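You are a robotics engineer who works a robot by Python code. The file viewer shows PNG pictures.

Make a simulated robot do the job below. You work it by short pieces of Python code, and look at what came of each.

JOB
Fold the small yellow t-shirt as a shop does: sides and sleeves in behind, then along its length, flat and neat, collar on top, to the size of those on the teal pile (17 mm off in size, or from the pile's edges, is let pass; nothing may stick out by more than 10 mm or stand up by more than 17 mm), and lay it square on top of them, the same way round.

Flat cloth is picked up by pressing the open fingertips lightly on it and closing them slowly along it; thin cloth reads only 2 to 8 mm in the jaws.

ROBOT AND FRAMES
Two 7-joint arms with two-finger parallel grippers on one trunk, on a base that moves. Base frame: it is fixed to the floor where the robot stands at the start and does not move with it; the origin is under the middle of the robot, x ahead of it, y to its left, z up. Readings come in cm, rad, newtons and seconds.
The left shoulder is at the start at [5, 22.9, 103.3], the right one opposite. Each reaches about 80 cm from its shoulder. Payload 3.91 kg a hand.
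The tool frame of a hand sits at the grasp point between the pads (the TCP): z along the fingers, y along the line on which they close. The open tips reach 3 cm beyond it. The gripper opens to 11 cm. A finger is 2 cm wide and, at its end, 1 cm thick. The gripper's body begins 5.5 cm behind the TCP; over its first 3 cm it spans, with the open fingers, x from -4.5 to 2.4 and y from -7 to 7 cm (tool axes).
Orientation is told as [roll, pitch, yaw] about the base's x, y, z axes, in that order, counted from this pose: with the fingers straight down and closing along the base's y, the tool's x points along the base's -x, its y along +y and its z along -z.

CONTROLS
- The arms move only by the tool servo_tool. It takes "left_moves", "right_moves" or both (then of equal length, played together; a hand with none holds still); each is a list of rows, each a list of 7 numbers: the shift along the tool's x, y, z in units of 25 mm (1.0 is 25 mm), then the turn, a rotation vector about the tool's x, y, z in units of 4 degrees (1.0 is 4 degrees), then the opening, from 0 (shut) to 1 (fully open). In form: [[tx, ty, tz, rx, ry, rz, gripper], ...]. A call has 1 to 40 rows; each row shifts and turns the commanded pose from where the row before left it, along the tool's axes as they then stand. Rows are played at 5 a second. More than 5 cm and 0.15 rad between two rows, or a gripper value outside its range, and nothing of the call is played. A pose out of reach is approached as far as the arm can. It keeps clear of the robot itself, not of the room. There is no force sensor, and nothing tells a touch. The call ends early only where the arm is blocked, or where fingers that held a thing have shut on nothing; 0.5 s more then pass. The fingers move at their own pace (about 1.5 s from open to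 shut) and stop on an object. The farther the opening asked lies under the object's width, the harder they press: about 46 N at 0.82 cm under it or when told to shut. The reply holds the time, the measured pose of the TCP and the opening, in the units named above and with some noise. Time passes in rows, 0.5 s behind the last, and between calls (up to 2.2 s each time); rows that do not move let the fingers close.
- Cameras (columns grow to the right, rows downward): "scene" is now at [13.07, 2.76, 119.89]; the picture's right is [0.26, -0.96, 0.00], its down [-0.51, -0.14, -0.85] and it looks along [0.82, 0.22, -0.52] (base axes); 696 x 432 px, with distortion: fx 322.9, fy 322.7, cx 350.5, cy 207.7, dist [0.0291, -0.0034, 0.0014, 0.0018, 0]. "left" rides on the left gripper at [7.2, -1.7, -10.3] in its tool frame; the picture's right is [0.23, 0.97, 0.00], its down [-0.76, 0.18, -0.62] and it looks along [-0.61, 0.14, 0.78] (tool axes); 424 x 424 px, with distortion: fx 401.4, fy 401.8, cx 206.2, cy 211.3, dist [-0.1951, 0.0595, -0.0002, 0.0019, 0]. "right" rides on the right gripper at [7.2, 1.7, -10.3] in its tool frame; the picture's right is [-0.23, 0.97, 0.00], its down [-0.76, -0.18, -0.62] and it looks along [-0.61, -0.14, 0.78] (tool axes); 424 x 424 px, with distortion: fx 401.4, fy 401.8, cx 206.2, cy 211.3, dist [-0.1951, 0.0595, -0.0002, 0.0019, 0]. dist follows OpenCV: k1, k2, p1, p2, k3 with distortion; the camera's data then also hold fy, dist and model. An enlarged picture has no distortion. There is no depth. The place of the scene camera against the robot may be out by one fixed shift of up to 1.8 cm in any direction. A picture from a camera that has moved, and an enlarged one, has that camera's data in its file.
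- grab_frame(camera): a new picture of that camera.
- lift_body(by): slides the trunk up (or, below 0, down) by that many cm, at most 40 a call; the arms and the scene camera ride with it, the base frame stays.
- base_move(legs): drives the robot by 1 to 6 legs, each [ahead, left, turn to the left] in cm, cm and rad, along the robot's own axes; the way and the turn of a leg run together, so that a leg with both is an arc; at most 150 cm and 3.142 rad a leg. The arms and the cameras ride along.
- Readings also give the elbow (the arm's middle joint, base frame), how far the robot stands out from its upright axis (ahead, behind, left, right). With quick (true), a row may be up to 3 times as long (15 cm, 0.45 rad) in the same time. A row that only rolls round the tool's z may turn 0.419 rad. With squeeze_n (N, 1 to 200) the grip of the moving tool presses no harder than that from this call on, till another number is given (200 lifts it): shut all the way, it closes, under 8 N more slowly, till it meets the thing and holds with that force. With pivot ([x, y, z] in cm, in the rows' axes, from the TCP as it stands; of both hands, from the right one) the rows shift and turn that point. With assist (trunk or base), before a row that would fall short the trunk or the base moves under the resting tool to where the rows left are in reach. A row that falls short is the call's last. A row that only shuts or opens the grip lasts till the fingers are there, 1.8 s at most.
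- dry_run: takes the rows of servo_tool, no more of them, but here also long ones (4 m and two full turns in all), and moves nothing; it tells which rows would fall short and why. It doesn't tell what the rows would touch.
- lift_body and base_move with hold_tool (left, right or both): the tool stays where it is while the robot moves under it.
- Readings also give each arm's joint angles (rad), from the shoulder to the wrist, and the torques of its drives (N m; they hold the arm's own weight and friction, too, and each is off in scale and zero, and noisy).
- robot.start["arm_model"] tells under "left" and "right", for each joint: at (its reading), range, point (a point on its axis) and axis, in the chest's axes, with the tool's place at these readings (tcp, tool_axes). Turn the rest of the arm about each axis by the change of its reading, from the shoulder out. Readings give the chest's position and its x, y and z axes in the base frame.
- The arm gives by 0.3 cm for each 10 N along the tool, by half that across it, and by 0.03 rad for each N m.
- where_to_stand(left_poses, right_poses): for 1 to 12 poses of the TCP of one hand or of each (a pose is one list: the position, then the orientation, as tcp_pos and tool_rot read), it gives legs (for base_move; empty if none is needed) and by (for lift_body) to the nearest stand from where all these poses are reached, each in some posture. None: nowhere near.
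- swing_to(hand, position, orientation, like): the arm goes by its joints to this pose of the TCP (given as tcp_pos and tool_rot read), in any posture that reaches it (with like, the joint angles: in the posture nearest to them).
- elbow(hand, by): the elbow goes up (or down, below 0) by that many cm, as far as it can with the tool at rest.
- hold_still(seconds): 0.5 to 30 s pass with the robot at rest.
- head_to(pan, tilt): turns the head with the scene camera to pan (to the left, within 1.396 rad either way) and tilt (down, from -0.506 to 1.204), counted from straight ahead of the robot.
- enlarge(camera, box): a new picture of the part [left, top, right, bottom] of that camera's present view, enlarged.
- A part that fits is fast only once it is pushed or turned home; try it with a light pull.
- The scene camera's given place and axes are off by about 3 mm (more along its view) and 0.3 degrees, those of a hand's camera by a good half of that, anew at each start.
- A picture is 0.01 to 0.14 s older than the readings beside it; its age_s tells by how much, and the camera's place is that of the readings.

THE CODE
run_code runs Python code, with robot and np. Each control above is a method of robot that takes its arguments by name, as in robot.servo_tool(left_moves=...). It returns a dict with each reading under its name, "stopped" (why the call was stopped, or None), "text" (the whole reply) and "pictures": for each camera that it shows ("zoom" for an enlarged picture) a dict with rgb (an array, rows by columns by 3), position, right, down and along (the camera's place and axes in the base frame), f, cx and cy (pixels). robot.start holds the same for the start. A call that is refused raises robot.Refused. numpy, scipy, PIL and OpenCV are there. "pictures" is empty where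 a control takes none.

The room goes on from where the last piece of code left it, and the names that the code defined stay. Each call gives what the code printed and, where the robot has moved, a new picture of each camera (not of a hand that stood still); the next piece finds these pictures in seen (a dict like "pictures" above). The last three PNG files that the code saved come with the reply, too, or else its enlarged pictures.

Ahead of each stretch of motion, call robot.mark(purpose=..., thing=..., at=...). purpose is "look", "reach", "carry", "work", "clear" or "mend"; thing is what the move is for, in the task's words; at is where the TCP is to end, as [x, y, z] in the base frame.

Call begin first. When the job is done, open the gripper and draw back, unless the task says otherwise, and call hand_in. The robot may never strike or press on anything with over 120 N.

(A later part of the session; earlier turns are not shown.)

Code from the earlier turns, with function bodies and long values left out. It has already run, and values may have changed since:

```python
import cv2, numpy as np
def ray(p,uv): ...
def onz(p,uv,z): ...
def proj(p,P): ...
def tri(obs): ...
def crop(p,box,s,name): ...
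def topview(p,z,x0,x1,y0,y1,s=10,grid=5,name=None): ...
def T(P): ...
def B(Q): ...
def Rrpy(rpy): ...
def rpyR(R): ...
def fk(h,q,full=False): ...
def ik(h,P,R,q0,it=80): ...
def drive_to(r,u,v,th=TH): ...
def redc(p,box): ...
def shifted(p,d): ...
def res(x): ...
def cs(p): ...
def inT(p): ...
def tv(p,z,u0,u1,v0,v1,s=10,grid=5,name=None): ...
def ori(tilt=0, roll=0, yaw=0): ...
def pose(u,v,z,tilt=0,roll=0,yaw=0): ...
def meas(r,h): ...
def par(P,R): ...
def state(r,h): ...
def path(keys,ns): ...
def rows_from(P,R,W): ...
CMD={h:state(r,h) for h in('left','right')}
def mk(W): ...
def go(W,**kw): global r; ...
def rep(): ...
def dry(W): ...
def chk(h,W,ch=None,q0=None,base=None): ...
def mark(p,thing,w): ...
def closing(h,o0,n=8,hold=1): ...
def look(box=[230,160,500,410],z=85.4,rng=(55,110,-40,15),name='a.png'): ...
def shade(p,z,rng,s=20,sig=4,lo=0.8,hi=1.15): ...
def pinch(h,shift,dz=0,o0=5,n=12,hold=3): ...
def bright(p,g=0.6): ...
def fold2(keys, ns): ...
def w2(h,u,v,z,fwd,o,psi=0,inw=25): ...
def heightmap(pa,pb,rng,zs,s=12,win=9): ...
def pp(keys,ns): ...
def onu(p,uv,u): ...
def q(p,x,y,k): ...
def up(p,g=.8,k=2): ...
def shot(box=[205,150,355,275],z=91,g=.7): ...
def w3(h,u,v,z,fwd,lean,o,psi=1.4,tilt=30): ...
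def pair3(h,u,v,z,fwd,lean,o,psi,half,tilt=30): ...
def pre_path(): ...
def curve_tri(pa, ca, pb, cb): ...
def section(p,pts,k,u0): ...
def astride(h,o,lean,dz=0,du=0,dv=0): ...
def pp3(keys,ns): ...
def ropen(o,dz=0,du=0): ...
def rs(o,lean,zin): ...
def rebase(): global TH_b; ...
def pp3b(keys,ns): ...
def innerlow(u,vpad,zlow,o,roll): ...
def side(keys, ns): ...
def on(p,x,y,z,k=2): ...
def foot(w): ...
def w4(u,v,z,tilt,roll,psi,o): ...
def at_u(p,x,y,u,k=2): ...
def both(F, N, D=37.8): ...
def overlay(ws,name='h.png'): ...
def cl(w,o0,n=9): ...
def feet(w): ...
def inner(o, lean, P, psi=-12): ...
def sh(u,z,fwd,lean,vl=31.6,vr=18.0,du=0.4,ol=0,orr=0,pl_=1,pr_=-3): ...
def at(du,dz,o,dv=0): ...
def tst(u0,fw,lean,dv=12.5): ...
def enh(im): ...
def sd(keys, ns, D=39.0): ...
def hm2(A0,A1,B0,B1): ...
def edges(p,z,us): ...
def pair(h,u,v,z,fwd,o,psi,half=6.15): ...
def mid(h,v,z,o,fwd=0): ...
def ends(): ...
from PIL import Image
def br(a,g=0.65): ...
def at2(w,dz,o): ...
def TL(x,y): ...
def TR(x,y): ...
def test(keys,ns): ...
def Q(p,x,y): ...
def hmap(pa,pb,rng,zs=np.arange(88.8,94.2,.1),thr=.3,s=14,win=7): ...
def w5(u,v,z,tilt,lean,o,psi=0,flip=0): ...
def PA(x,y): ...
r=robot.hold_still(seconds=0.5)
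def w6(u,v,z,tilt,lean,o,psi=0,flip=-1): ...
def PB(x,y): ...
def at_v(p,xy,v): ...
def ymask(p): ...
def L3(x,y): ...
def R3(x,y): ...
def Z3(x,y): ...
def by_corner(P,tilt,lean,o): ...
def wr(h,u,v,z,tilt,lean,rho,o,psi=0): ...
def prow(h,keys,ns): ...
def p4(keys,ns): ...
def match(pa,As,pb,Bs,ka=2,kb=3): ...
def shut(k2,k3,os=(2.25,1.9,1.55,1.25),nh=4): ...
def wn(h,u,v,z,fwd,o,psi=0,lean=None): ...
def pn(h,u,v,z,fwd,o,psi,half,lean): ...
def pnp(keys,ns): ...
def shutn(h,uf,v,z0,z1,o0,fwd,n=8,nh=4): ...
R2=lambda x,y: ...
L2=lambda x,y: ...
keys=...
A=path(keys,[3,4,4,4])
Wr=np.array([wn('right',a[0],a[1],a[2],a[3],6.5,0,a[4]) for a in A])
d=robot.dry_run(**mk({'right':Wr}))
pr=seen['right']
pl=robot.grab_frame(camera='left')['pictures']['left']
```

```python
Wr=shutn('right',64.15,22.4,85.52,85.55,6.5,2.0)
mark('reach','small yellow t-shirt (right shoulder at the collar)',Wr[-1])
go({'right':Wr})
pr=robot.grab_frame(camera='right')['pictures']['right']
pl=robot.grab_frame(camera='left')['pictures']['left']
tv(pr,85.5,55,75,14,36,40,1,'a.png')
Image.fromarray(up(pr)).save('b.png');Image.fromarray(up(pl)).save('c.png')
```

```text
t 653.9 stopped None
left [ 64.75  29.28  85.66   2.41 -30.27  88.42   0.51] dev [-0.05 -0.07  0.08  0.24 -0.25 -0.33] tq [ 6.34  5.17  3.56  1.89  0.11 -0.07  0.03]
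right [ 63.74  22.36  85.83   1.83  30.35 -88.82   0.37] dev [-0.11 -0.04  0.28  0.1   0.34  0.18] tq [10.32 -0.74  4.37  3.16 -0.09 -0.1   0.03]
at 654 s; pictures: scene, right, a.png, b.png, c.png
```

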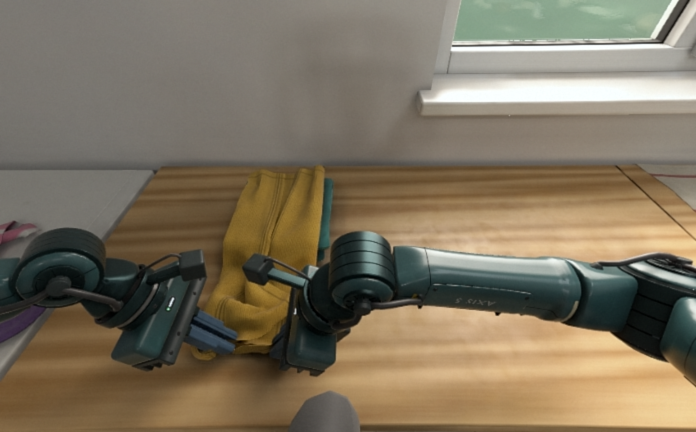

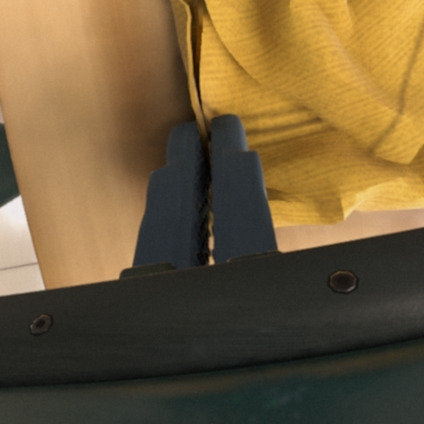

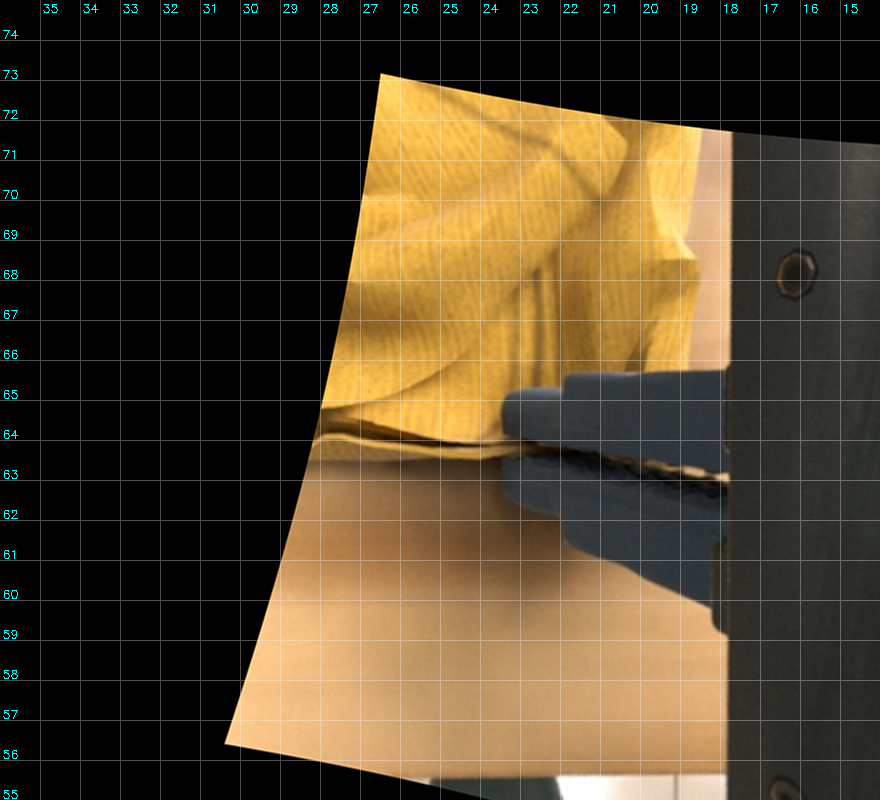

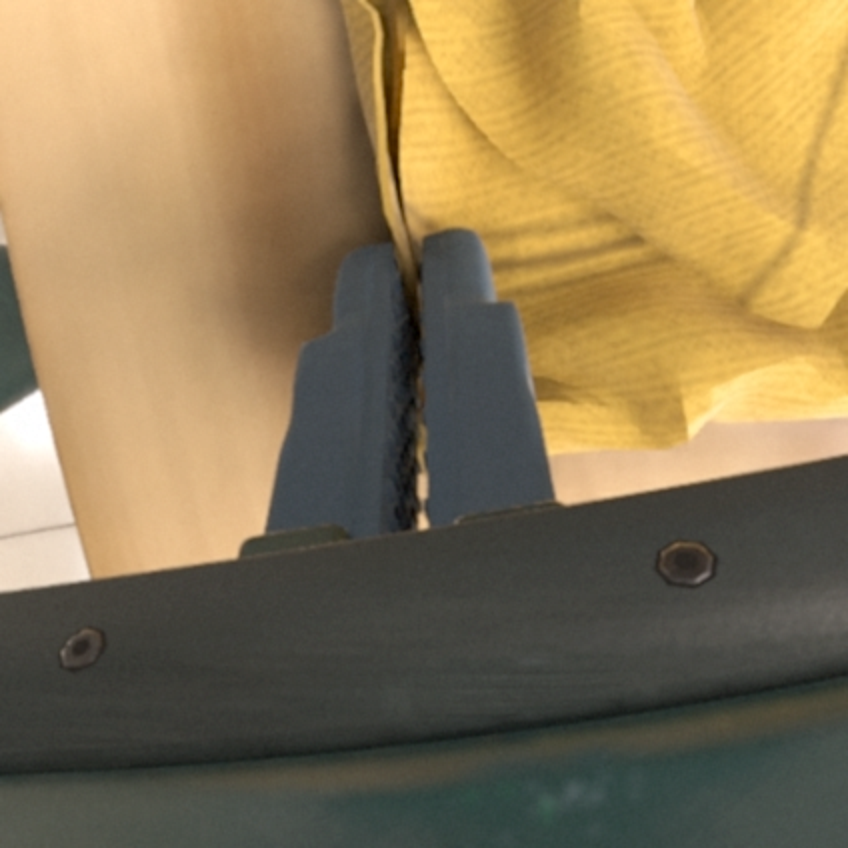

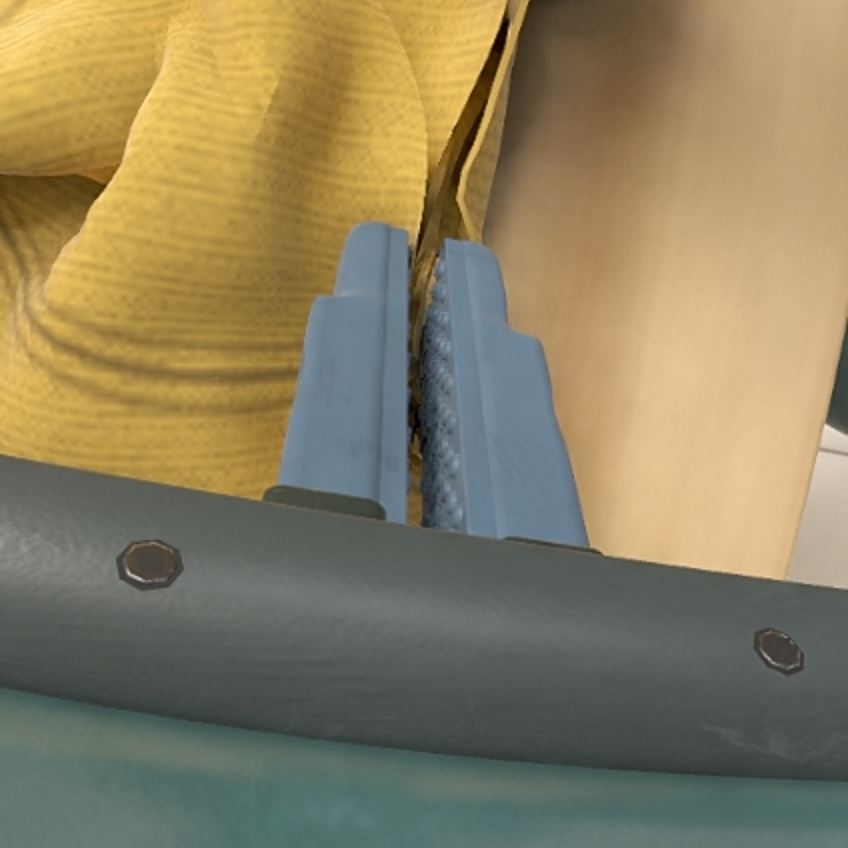

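```python
zr=robot.enlarge(camera='right',box=[150,60,300,210])['pictures']['zoom']
zl=robot.enlarge(camera='left',box=[170,0,300,130])['pictures']['zoom']
zs=robot.enlarge(camera='scene',box=[180,290,320,390])['pictures']['zoom']
Image.fromarray(up(zr)).save('a.png');Image.fromarray(up(zl)).save('b.png')
Image.fromarray(bright(zs,.7)).resize((1044,int(1044*zs['rgb'].shape[0]/zs['rgb'].shape[1])),Image.BICUBIC).save('c.png')
```

```text
at 655 s; pictures: a.png, b.png, c.png
```

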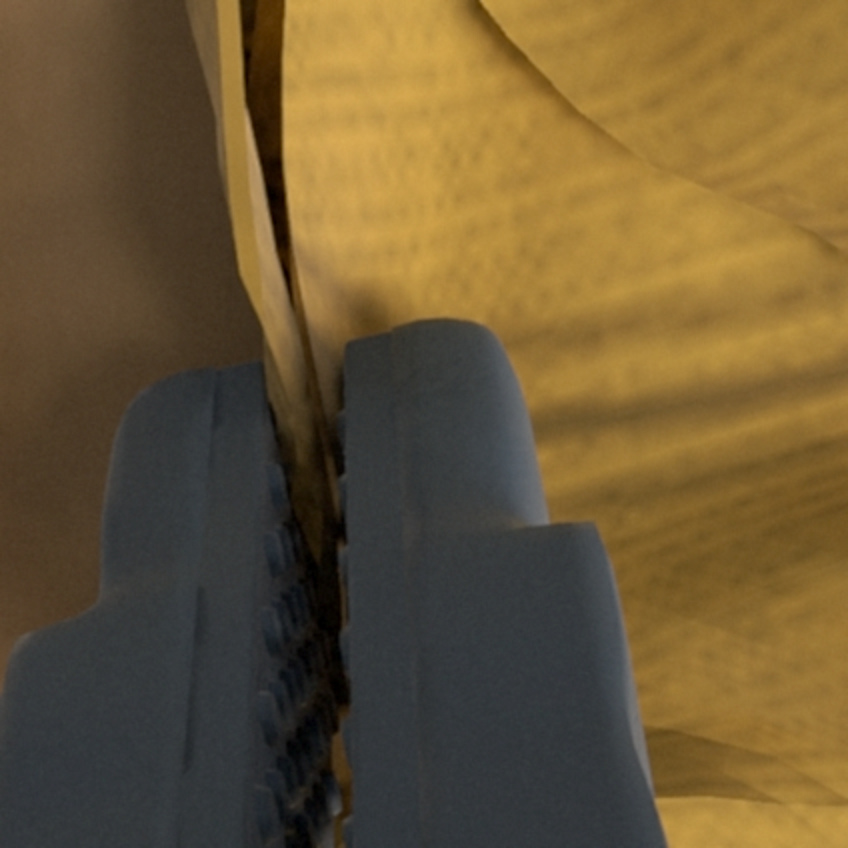

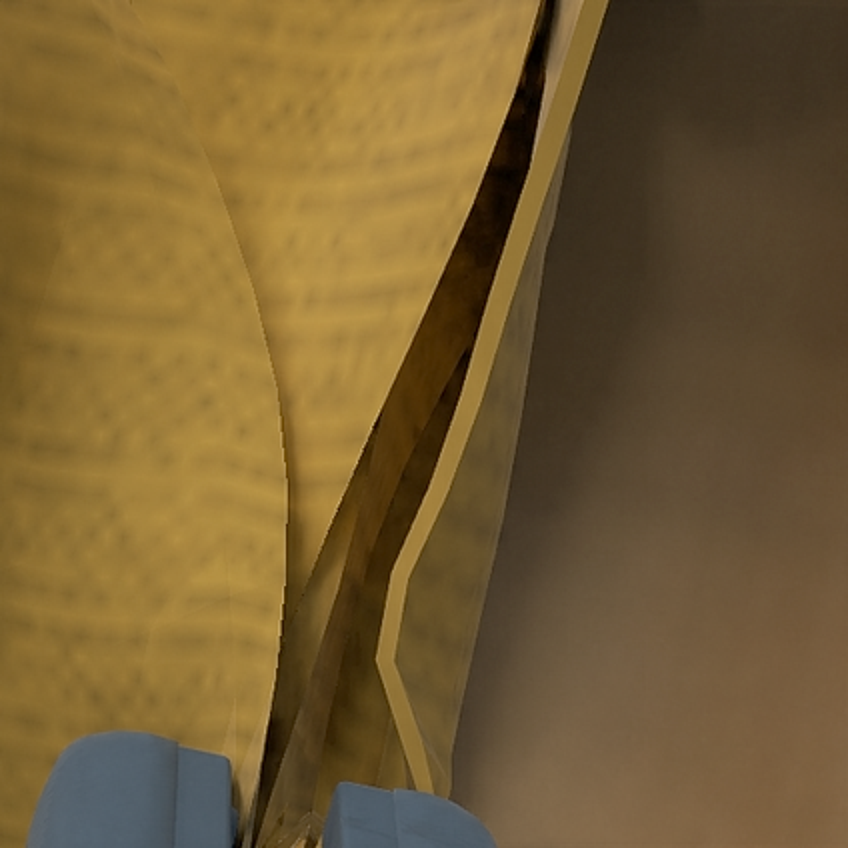

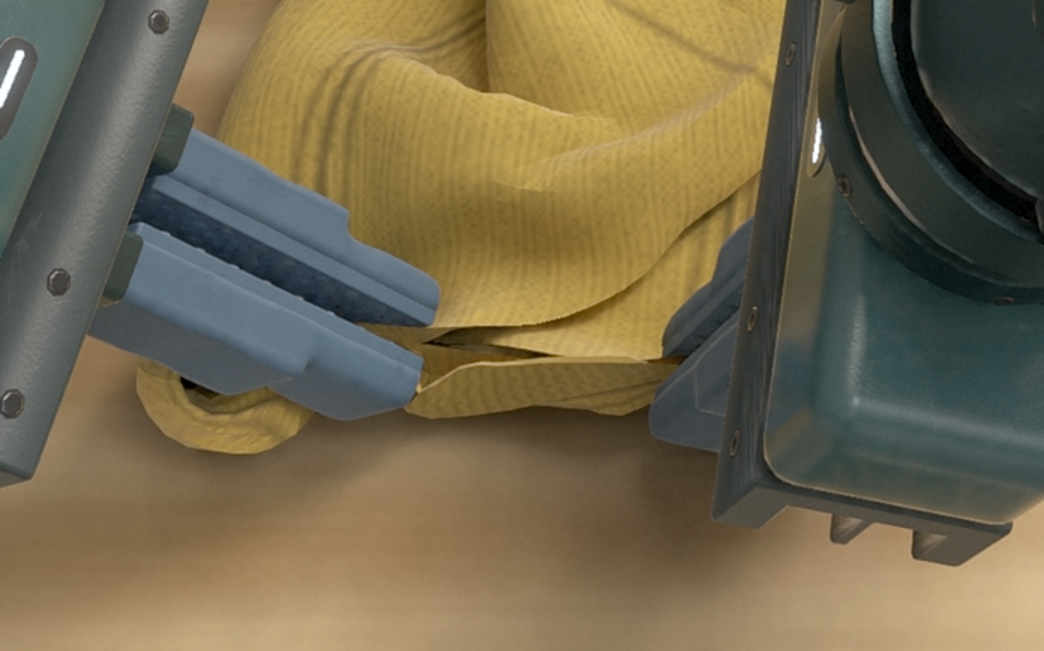

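```python
def ph(h,u,v,z,fwd,o,psi,half,lean,du,dz):
    sg=1 if h=='left' else -1;a=np.radians(psi)
    return w2(h,u-sg*half*np.sin(a)+sg*du/2,v+sg*half*np.cos(a),z-sg*dz/2,fwd,o,psi,lean)
def php(keys,ns):
    A=path(keys,ns);return A,{h:np.array([ph(h,*a) for a in A]) for h in('left','right')}
K0=[64.33,25.87,85.57,2.2,0,0,3.48,30,0.95,0]
keys=[K0,[64.8,25.7,90,5,0,0,3.48,30,0.8,0.3],[67,25.2,97,12,0,0,3.5,30,0.5,0.6],[74,24.6,107,24,0,0,3.5,30,0.2,0.8],[84,24.3,117,36,0,0,3.5,30,0,0.8],[94,24.3,126,48,0,0,3.5,30,0,0.8],[101,24.3,132.5,55,0,0,3.5,30,0,0.8]]
A,W=php(keys,[4,4,6,7,7,7])
print(W['left'][0],CMD['left'],W['right'][0],CMD['right'])
d=robot.dry_run(**mk(W));print(d['text'][:800])
```

```text
[ 64.84  29.34  85.99   2.12 -30.02  88.77   0.  ] [ 64.8   29.35  85.58   2.16 -30.02  88.75   0.  ] [ 63.9   22.38  86.02   2.12  30.02 -88.77   0.  ] [ 63.85  22.4   85.55   1.73  30.02 -89.     0.  ]
every row is in reach
at 655 s; pictures: scene
```

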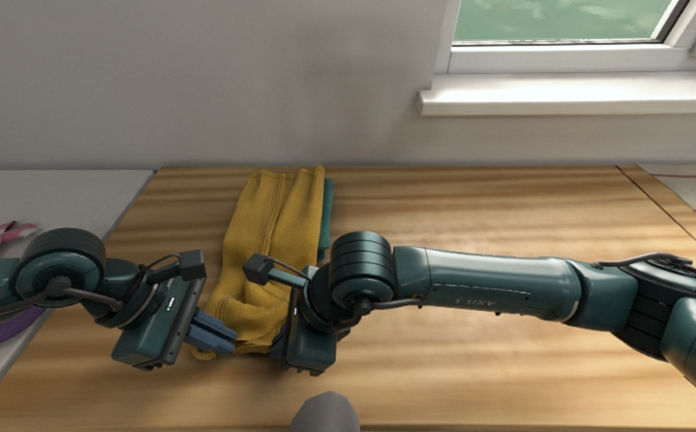

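```python
mark('work','small yellow t-shirt (fold along its length)',W['right'][13])
go({h:W[h][:14] for h in W})
Wrest={h:W[h][14:] for h in W}
zs=robot.enlarge(camera='scene',box=[130,130,390,350])['pictures']['zoom']
Image.fromarray(bright(zs,.7)).resize((1044,int(1044*zs['rgb'].shape[0]/zs['rgb'].shape[1])),Image.BICUBIC).save('a.png')
```

```text
t 658.2 stopped None
left [ 73.99  28.03 106.61  20.48 -32.46  77.48   0.48] dev [-0.11 -0.07  0.01 -0.15 -0.17  0.03] tq [ 9.05  2.67  4.36 -0.18 -0.27 -0.38  0.03]
right [ 73.71  21.05 107.52  20.7   32.38 -77.39   0.37] dev [-0.19 -0.05  0.12  0.08  0.08  0.06] tq [13.91 -0.98  6.01  0.19 -0.57 -0.32  0.08]
at 658 s; pictures: scene, right, left, a.png
```

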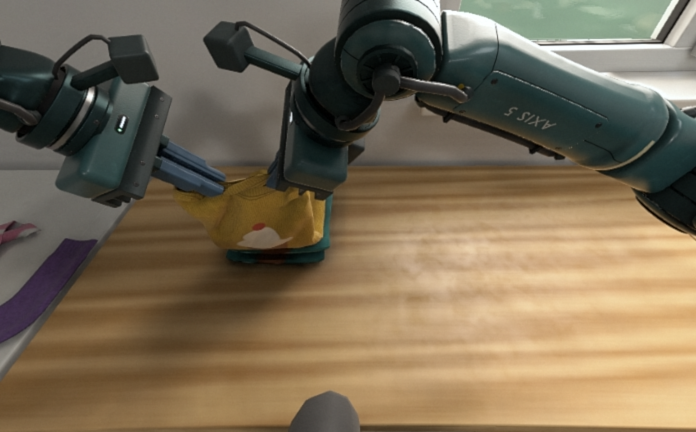

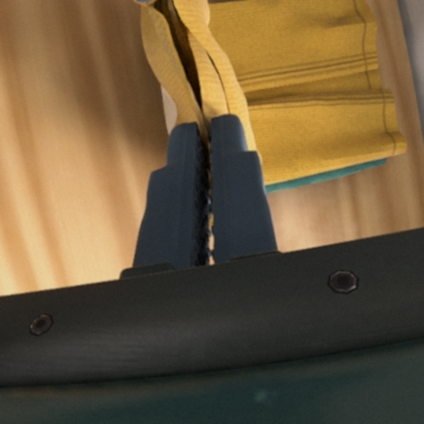

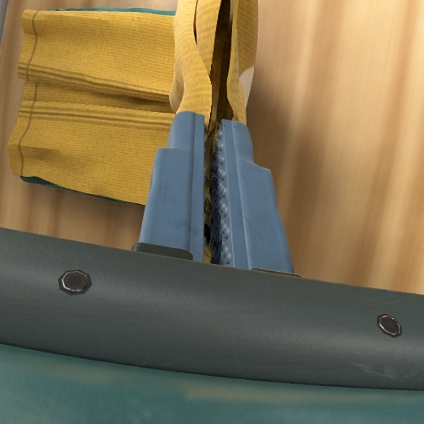

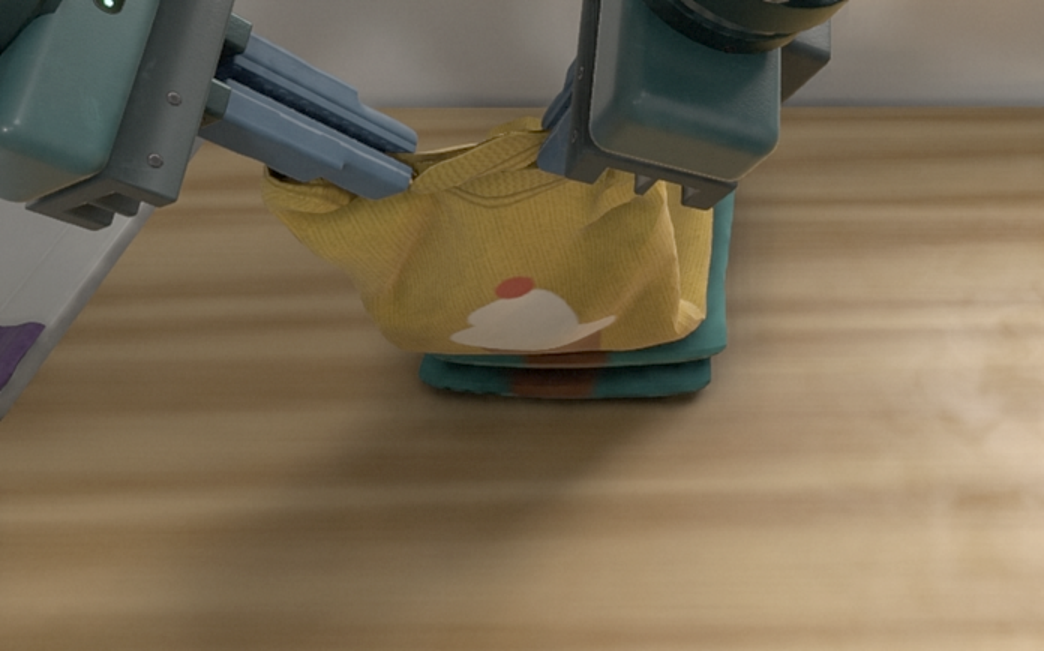

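```python
mark('carry','small yellow t-shirt',Wrest['right'][-1])
go(Wrest)
zs=robot.enlarge(camera='scene',box=[130,0,420,270])['pictures']['zoom']
Image.fromarray(bright(zs,.7)).resize((1044,int(1044*zs['rgb'].shape[0]/zs['rgb'].shape[1])),Image.BICUBIC).save('a.png')
```

```text
t 663.1 stopped None
left [100.91  27.77 132.09  45.01 -45.47  54.39   0.48] dev [-0.09 -0.03 -0.01 -0.18 -0.28 -0.08] tq [15.7   0.31  3.66  2.27  0.02 -0.83  0.07]
right [100.78  20.8  133.12  45.44  45.32 -54.36   0.37] dev [-0.22 -0.    0.22  0.26  0.14  0.11] tq [17.73  1.91  2.82  2.02 -0.39 -0.89  0.09]
at 663 s; pictures: scene, right, left, a.png
```

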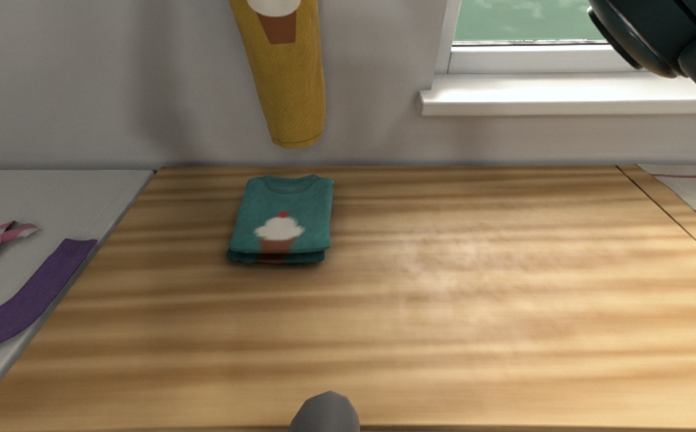

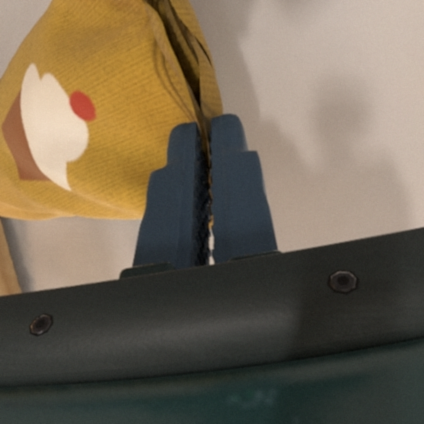

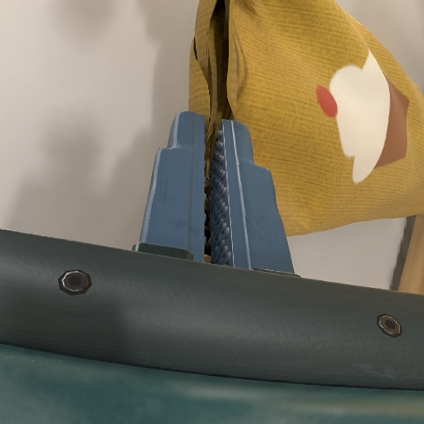

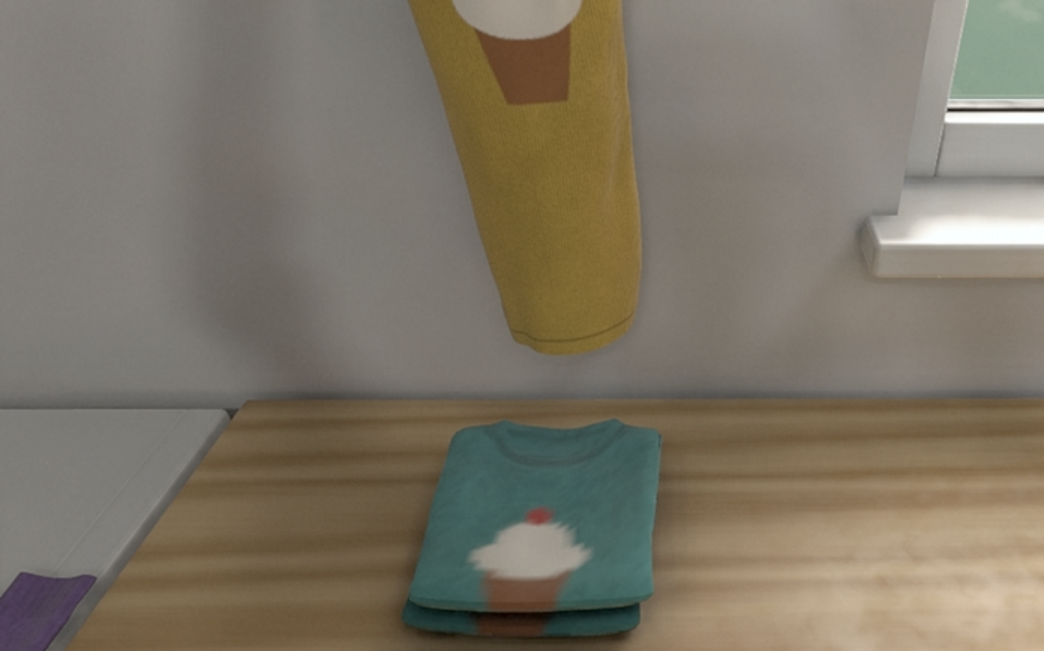

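```python
Z=cs(zs);print(zs['rgb'].shape)
k=1044/zs['rgb'].shape[1]
def su(x,y,u): 
    d=ray(Z,q(Z,x,y,k)[1])[0];o=np.array(Z['position']);a=T(o);b=T(o+d)-a
    return a+b*(u-a[0])/b[0]
for u in(97,100,103):
    print(u,[np.round(su(x,y,u),1) for x,y in[(512,337),(565,354),(636,320),(641,250),(483,240),(450,130),(630,130),(408,0),(620,0),(538,103)]])
zz=robot.enlarge(camera='scene',box=[245,80,345,160])['pictures']['zoom']
Image.fromarray(bright(zz,.6)).resize((1044,int(1044*zz['rgb'].shape[0]/zz['rgb'].shape[1])),Image.BICUBIC).save('a.png')
Image.fromarray(up(seen['right'])).save('b.png');Image.fromarray(up(seen['left'])).save('c.png')
pR,pL=seen['right'],seen['left']
```

```text
(434, 696, 3)
97 [array([97. , 27.4, 99.1]), array([97. , 23.5, 97.6]), array([ 97. ,  17.8, 100.6]), array([ 97. ,  17.1, 106.2]), array([ 97. ,  28.2, 106.9]), array([ 97. ,  29. , 114.2]), array([ 97. ,  17.4, 114.2]), array([ 97. ,  29.9, 121.3]), array([ 97. ,  17.6, 121.4]), array([ 97. ,  23.1, 115.8])]
100 [array([100. ,  28.3,  97.3]), array([100. ,  24.1,  95.7]), array([100. ,  18.1,  98.9]), array([100. ,  17.4, 104.8]), array([100. ,  29.1, 105.5]), array([100. ,  29.9, 113.3]), array([100. ,  17.7, 113.3]), array([100. ,  30.9, 120.8]), array([100. ,  17.9, 120.9]), array([100. ,  23.7, 115. ])]
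103 [array([103. ,  29.1,  95.5]), array([103. ,  24.7,  93.8]), array([103. ,  18.3,  97.2]), array([103. ,  17.6, 103.4]), array([103. ,  30. , 104.2]), array([103. ,  30.8, 112.3]), array([103. ,  18. , 112.4]), array([103. ,  31.8, 120.3]), array([103. ,  18.1, 120.3]), array([103. ,  24.3, 114.1])]
at 666 s; pictures: a.png, b.png, c.png
```

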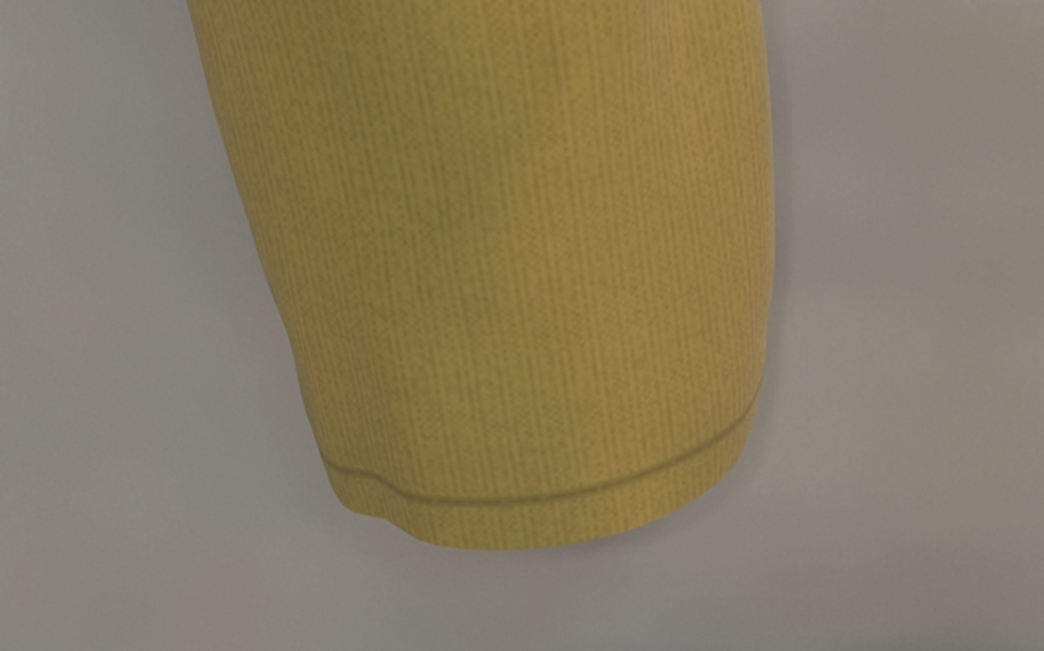

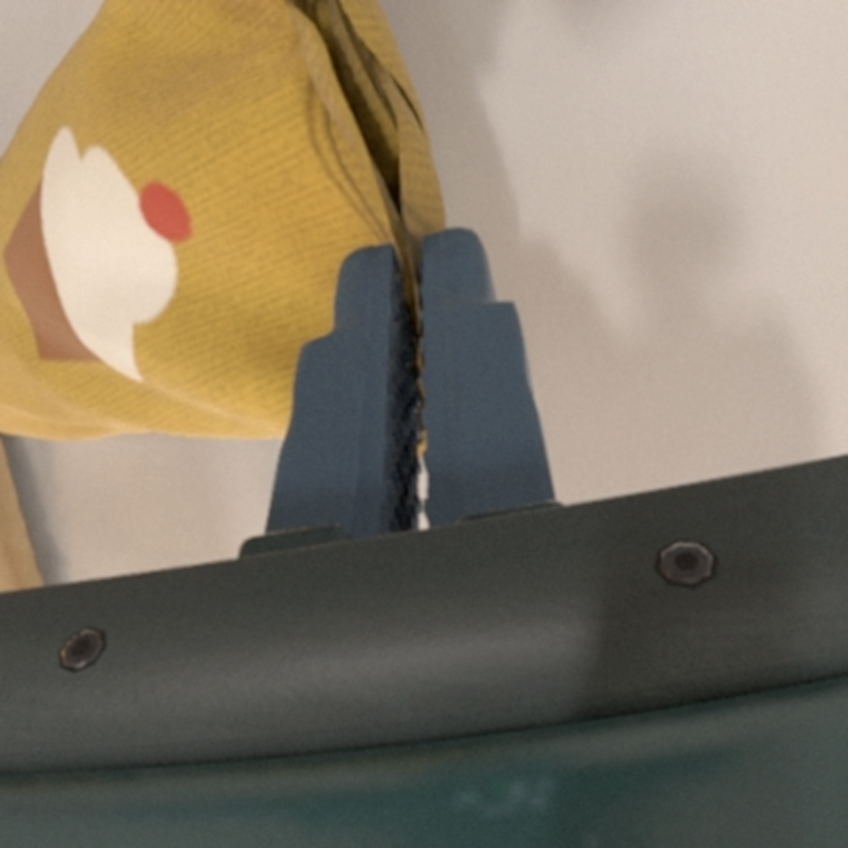

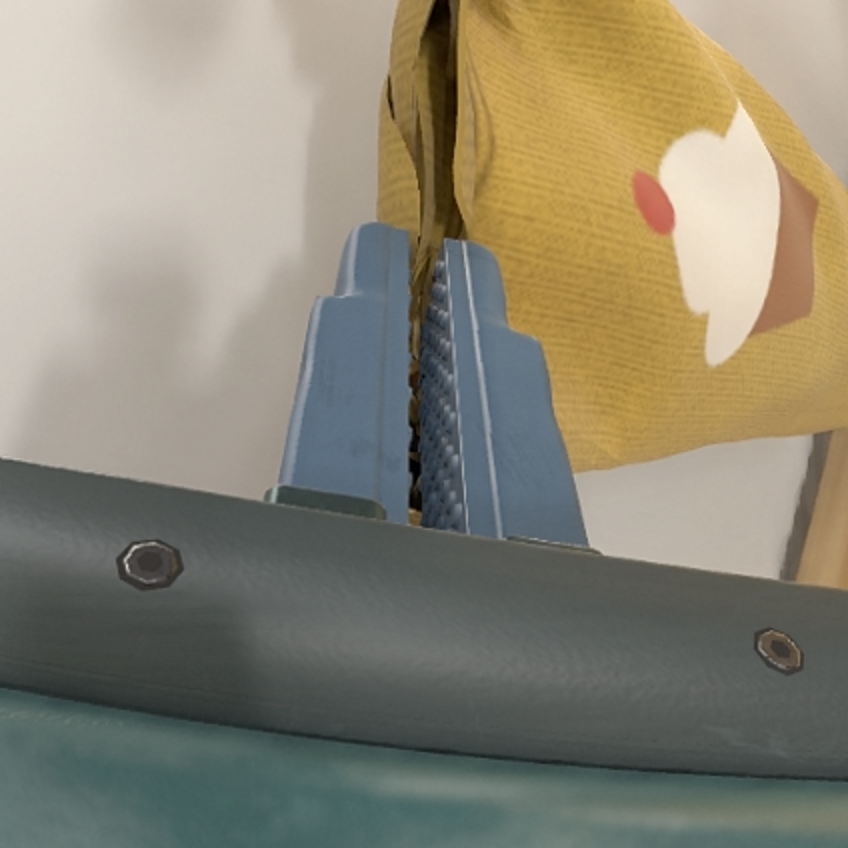

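```python
for nm,a,b in[('cherry',(165,211),(655,203)),('cupR',(40,358),(818,203)),('cupL',(5,255),(811,316))]:
    X,e=tri([Q(pR,*a),Q(pL,*b)]);print(nm,T(X),e)
for nm,a,b,c in[('cupR',(40,358),(818,203),(568,101)),('cupL',(5,255),(811,316),(508,104))]:
    X,e=tri([Q(pR,*a),Q(pL,*b),q(Z,*c,k)]);print(nm,T(X),e)
```

```text
cherry [100.67  24.31 125.35] [3.7791312831146415, 3.970736760462378]
cupR [100.63  21.66 115.59] [2.5693407894058615, 2.708802482905068]
cupL [100.22  25.43 115.34] [3.555930166273759, 3.7125433263013585]
cupR [100.87  21.68 114.95] [2.943933274749399, 3.3824072317188056, 1.66079616112028]
cupL [100.38  25.56 114.86] [4.092371853259118, 4.100307933073792, 2.321249298698941]
at 666 s; pictures: none, as the robot has not moved
```

```python
K0=list(A[-1])
keys=[K0,[102,25.5,128.5,54,0,0,3.5,30,0,0.8],[100.8,25.8,124.3,51,0,0,3.5,30,0,0.8],[95,25.7,120,44,0,0,3.5,30,0,0.8],[87,25.5,114,34,0,0,3.5,30,0,0.8],[78.5,25.3,108,25,0,0,3.5,30,0,0.8]]
A2,W=php(keys,[6,5,6,7,8])
d=robot.dry_run(**mk(W));print(d['text'][:400])
if 'every row is in reach' in d['text']:
    mark('carry','small yellow t-shirt (hem half onto the teal pile)',W['right'][-1])
    go(W);A=A2
    pR=robot.grab_frame(camera='right')['pictures']['right'];pL=robot.grab_frame(camera='left')['pictures']['left']
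    tv(pR,90,80,108,10,40,30,2,'a.png');tv(pL,90,80,108,10,40,30,2,'b.png')
```

```text
every row is in reach
t 673.5 stopped None
left [ 78.34  28.69 107.57  21.48 -32.39  76.83   0.48] dev [-0.16 -0.11 -0.03  0.02  0.11 -0.04] tq [10.88  1.82  4.66  0.08 -0.01 -0.28  0.07]
right [ 78.28  21.77 108.51  21.75  32.32 -77.08   0.37] dev [-0.22 -0.03  0.11  0.28 -0.18 -0.21] tq [14.73 -0.96  5.86  0.75 -0.44 -0.31  0.09]
at 674 s; pictures: scene, right, left, a.png, b.png
```

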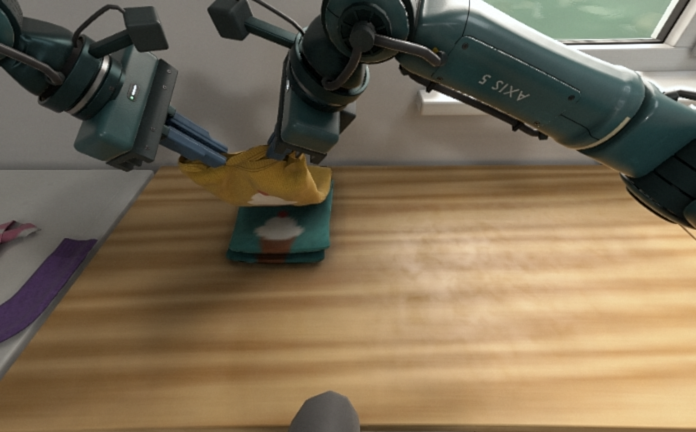

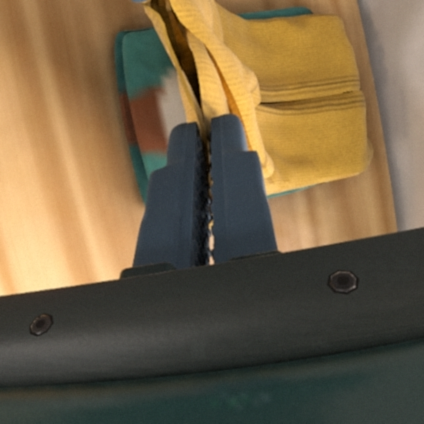

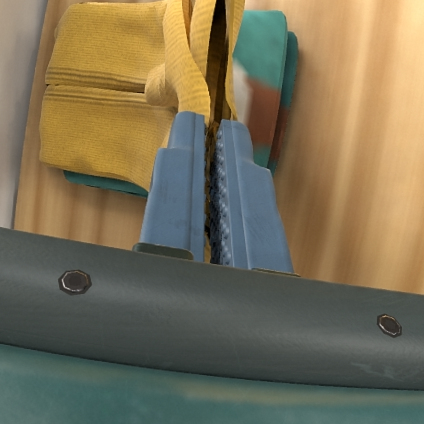

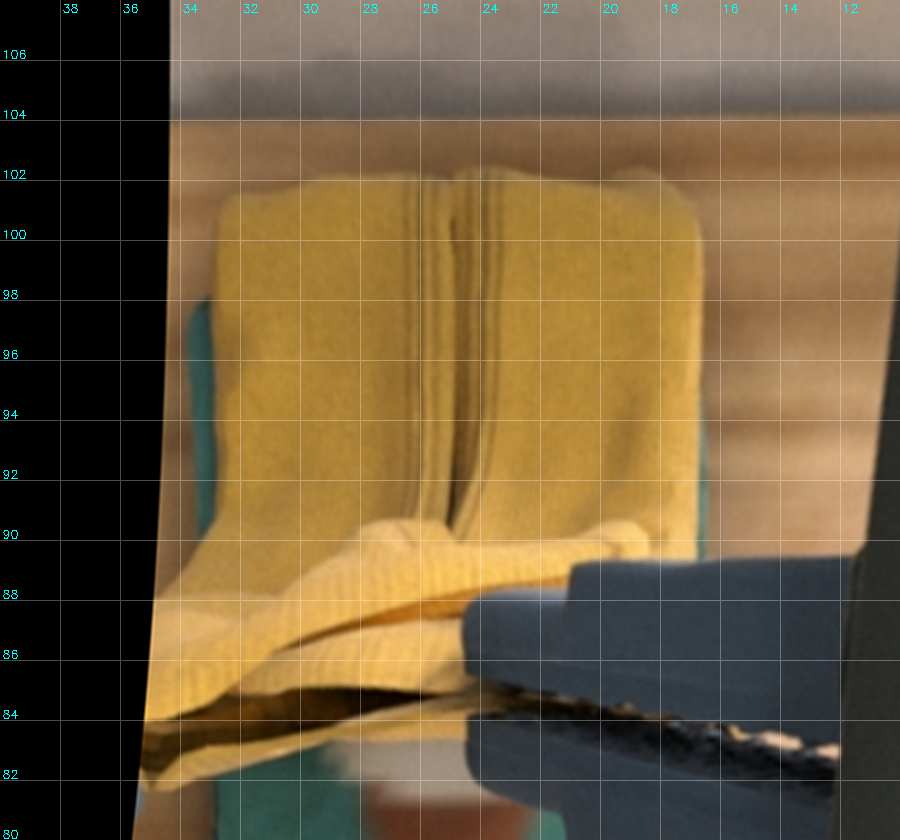

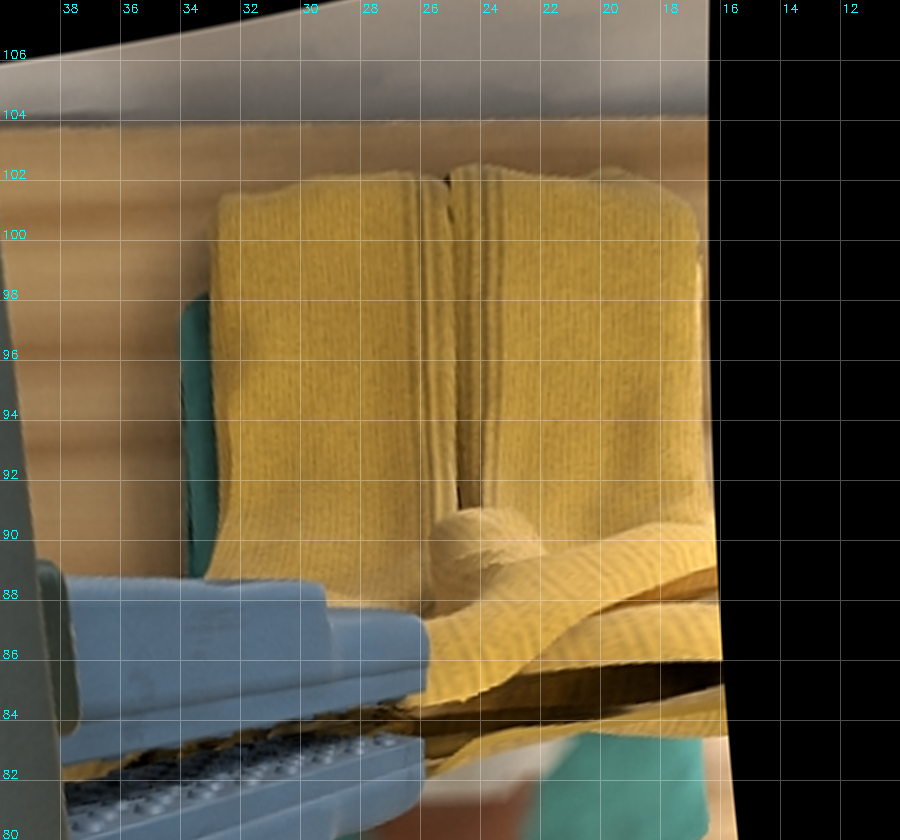

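```python
K0=list(A[-1])
keys=[K0,[74.8,25.6,108,22,0,0,3.5,30,0,0.8]]
A,W=php(keys,[7])
mark('carry','small yellow t-shirt (hem half onto the teal pile)',W['right'][-1])
go(W)
pR=robot.grab_frame(camera='right')['pictures']['right'];pL=robot.grab_frame(camera='left')['pictures']['left']
tv(pR,90,80,108,10,40,30,2,'a.png');tv(pL,90,80,108,10,40,30,2,'b.png')
```

```text
t 675.6 stopped None
left [ 74.71  29.03 107.54  18.92 -31.99  78.66   0.48] dev [-0.09 -0.07 -0.06 -0.01 -0.08  0.08] tq [ 9.82  2.66  4.66 -0.46  0.07 -0.26  0.04]
right [ 74.65  22.09 108.57  18.84  31.84 -78.42   0.37] dev [-0.15 -0.01  0.17 -0.09 -0.07  0.16] tq [13.63  0.01  5.96  0.69 -0.36 -0.43  0.06]
at 676 s; pictures: scene, right, left, a.png, b.png
```

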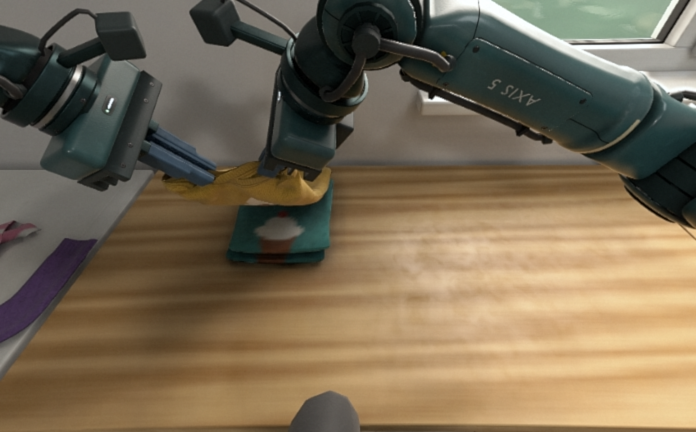

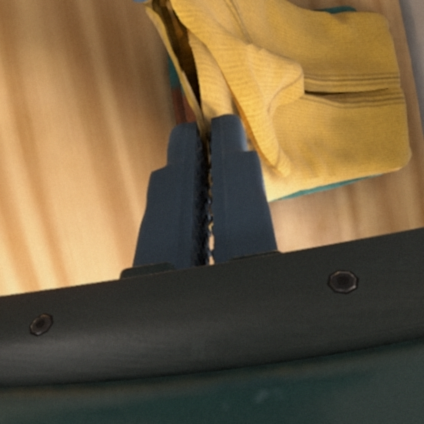

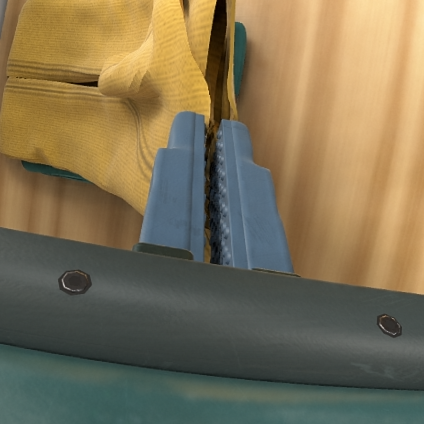

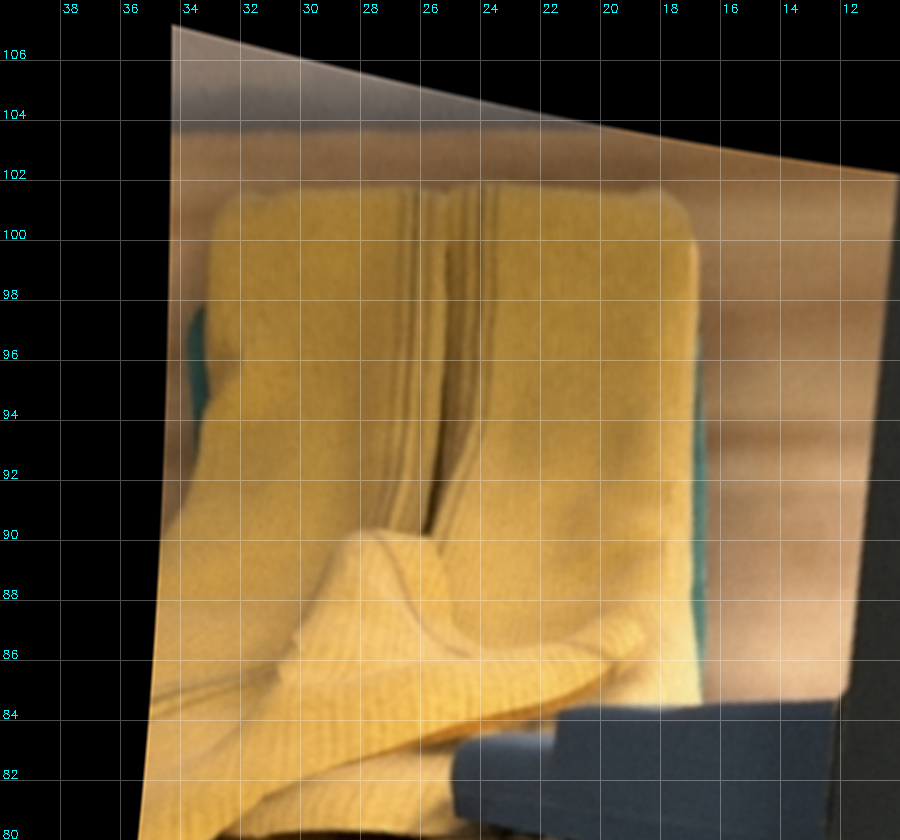

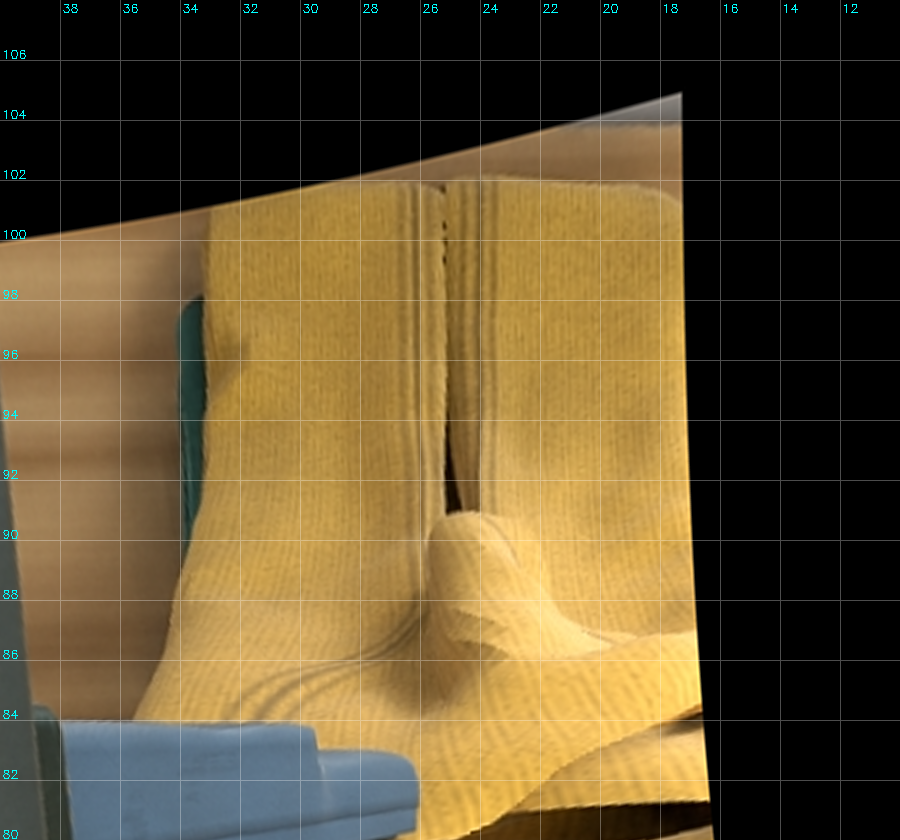

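```python
K0=list(A[-1])
keys=[K0,[71.3,25.5,110,33,0,0,3.5,30,0,0.8]]
A,W=php(keys,[8])
mark('carry','small yellow t-shirt (hem half onto the teal pile)',W['right'][-1])
go(W)
pR=robot.grab_frame(camera='right')['pictures']['right'];pL=robot.grab_frame(camera='left')['pictures']['left']
tv(pR,90,80,108,10,40,30,2,'a.png');Image.fromarray(up(pR)).save('b.png');Image.fromarray(up(pL)).save('c.png')
```

```text
t 677.8 stopped None
left [ 71.18  28.93 109.57  28.28 -34.69  72.06   0.48] dev [-0.12 -0.07 -0.03  0.14 -0.14  0.05] tq [ 7.4   3.02  4.23 -1.07 -0.18 -0.42 -0.02]
right [ 71.1   21.99 110.5   27.93  34.63 -71.81   0.37] dev [-0.2  -0.01  0.1  -0.22  0.09  0.2 ] tq [12.69 -0.69  5.69 -0.37 -0.58 -0.35  0.02]
at 678 s; pictures: scene, right, left, a.png, b.png, c.png
```

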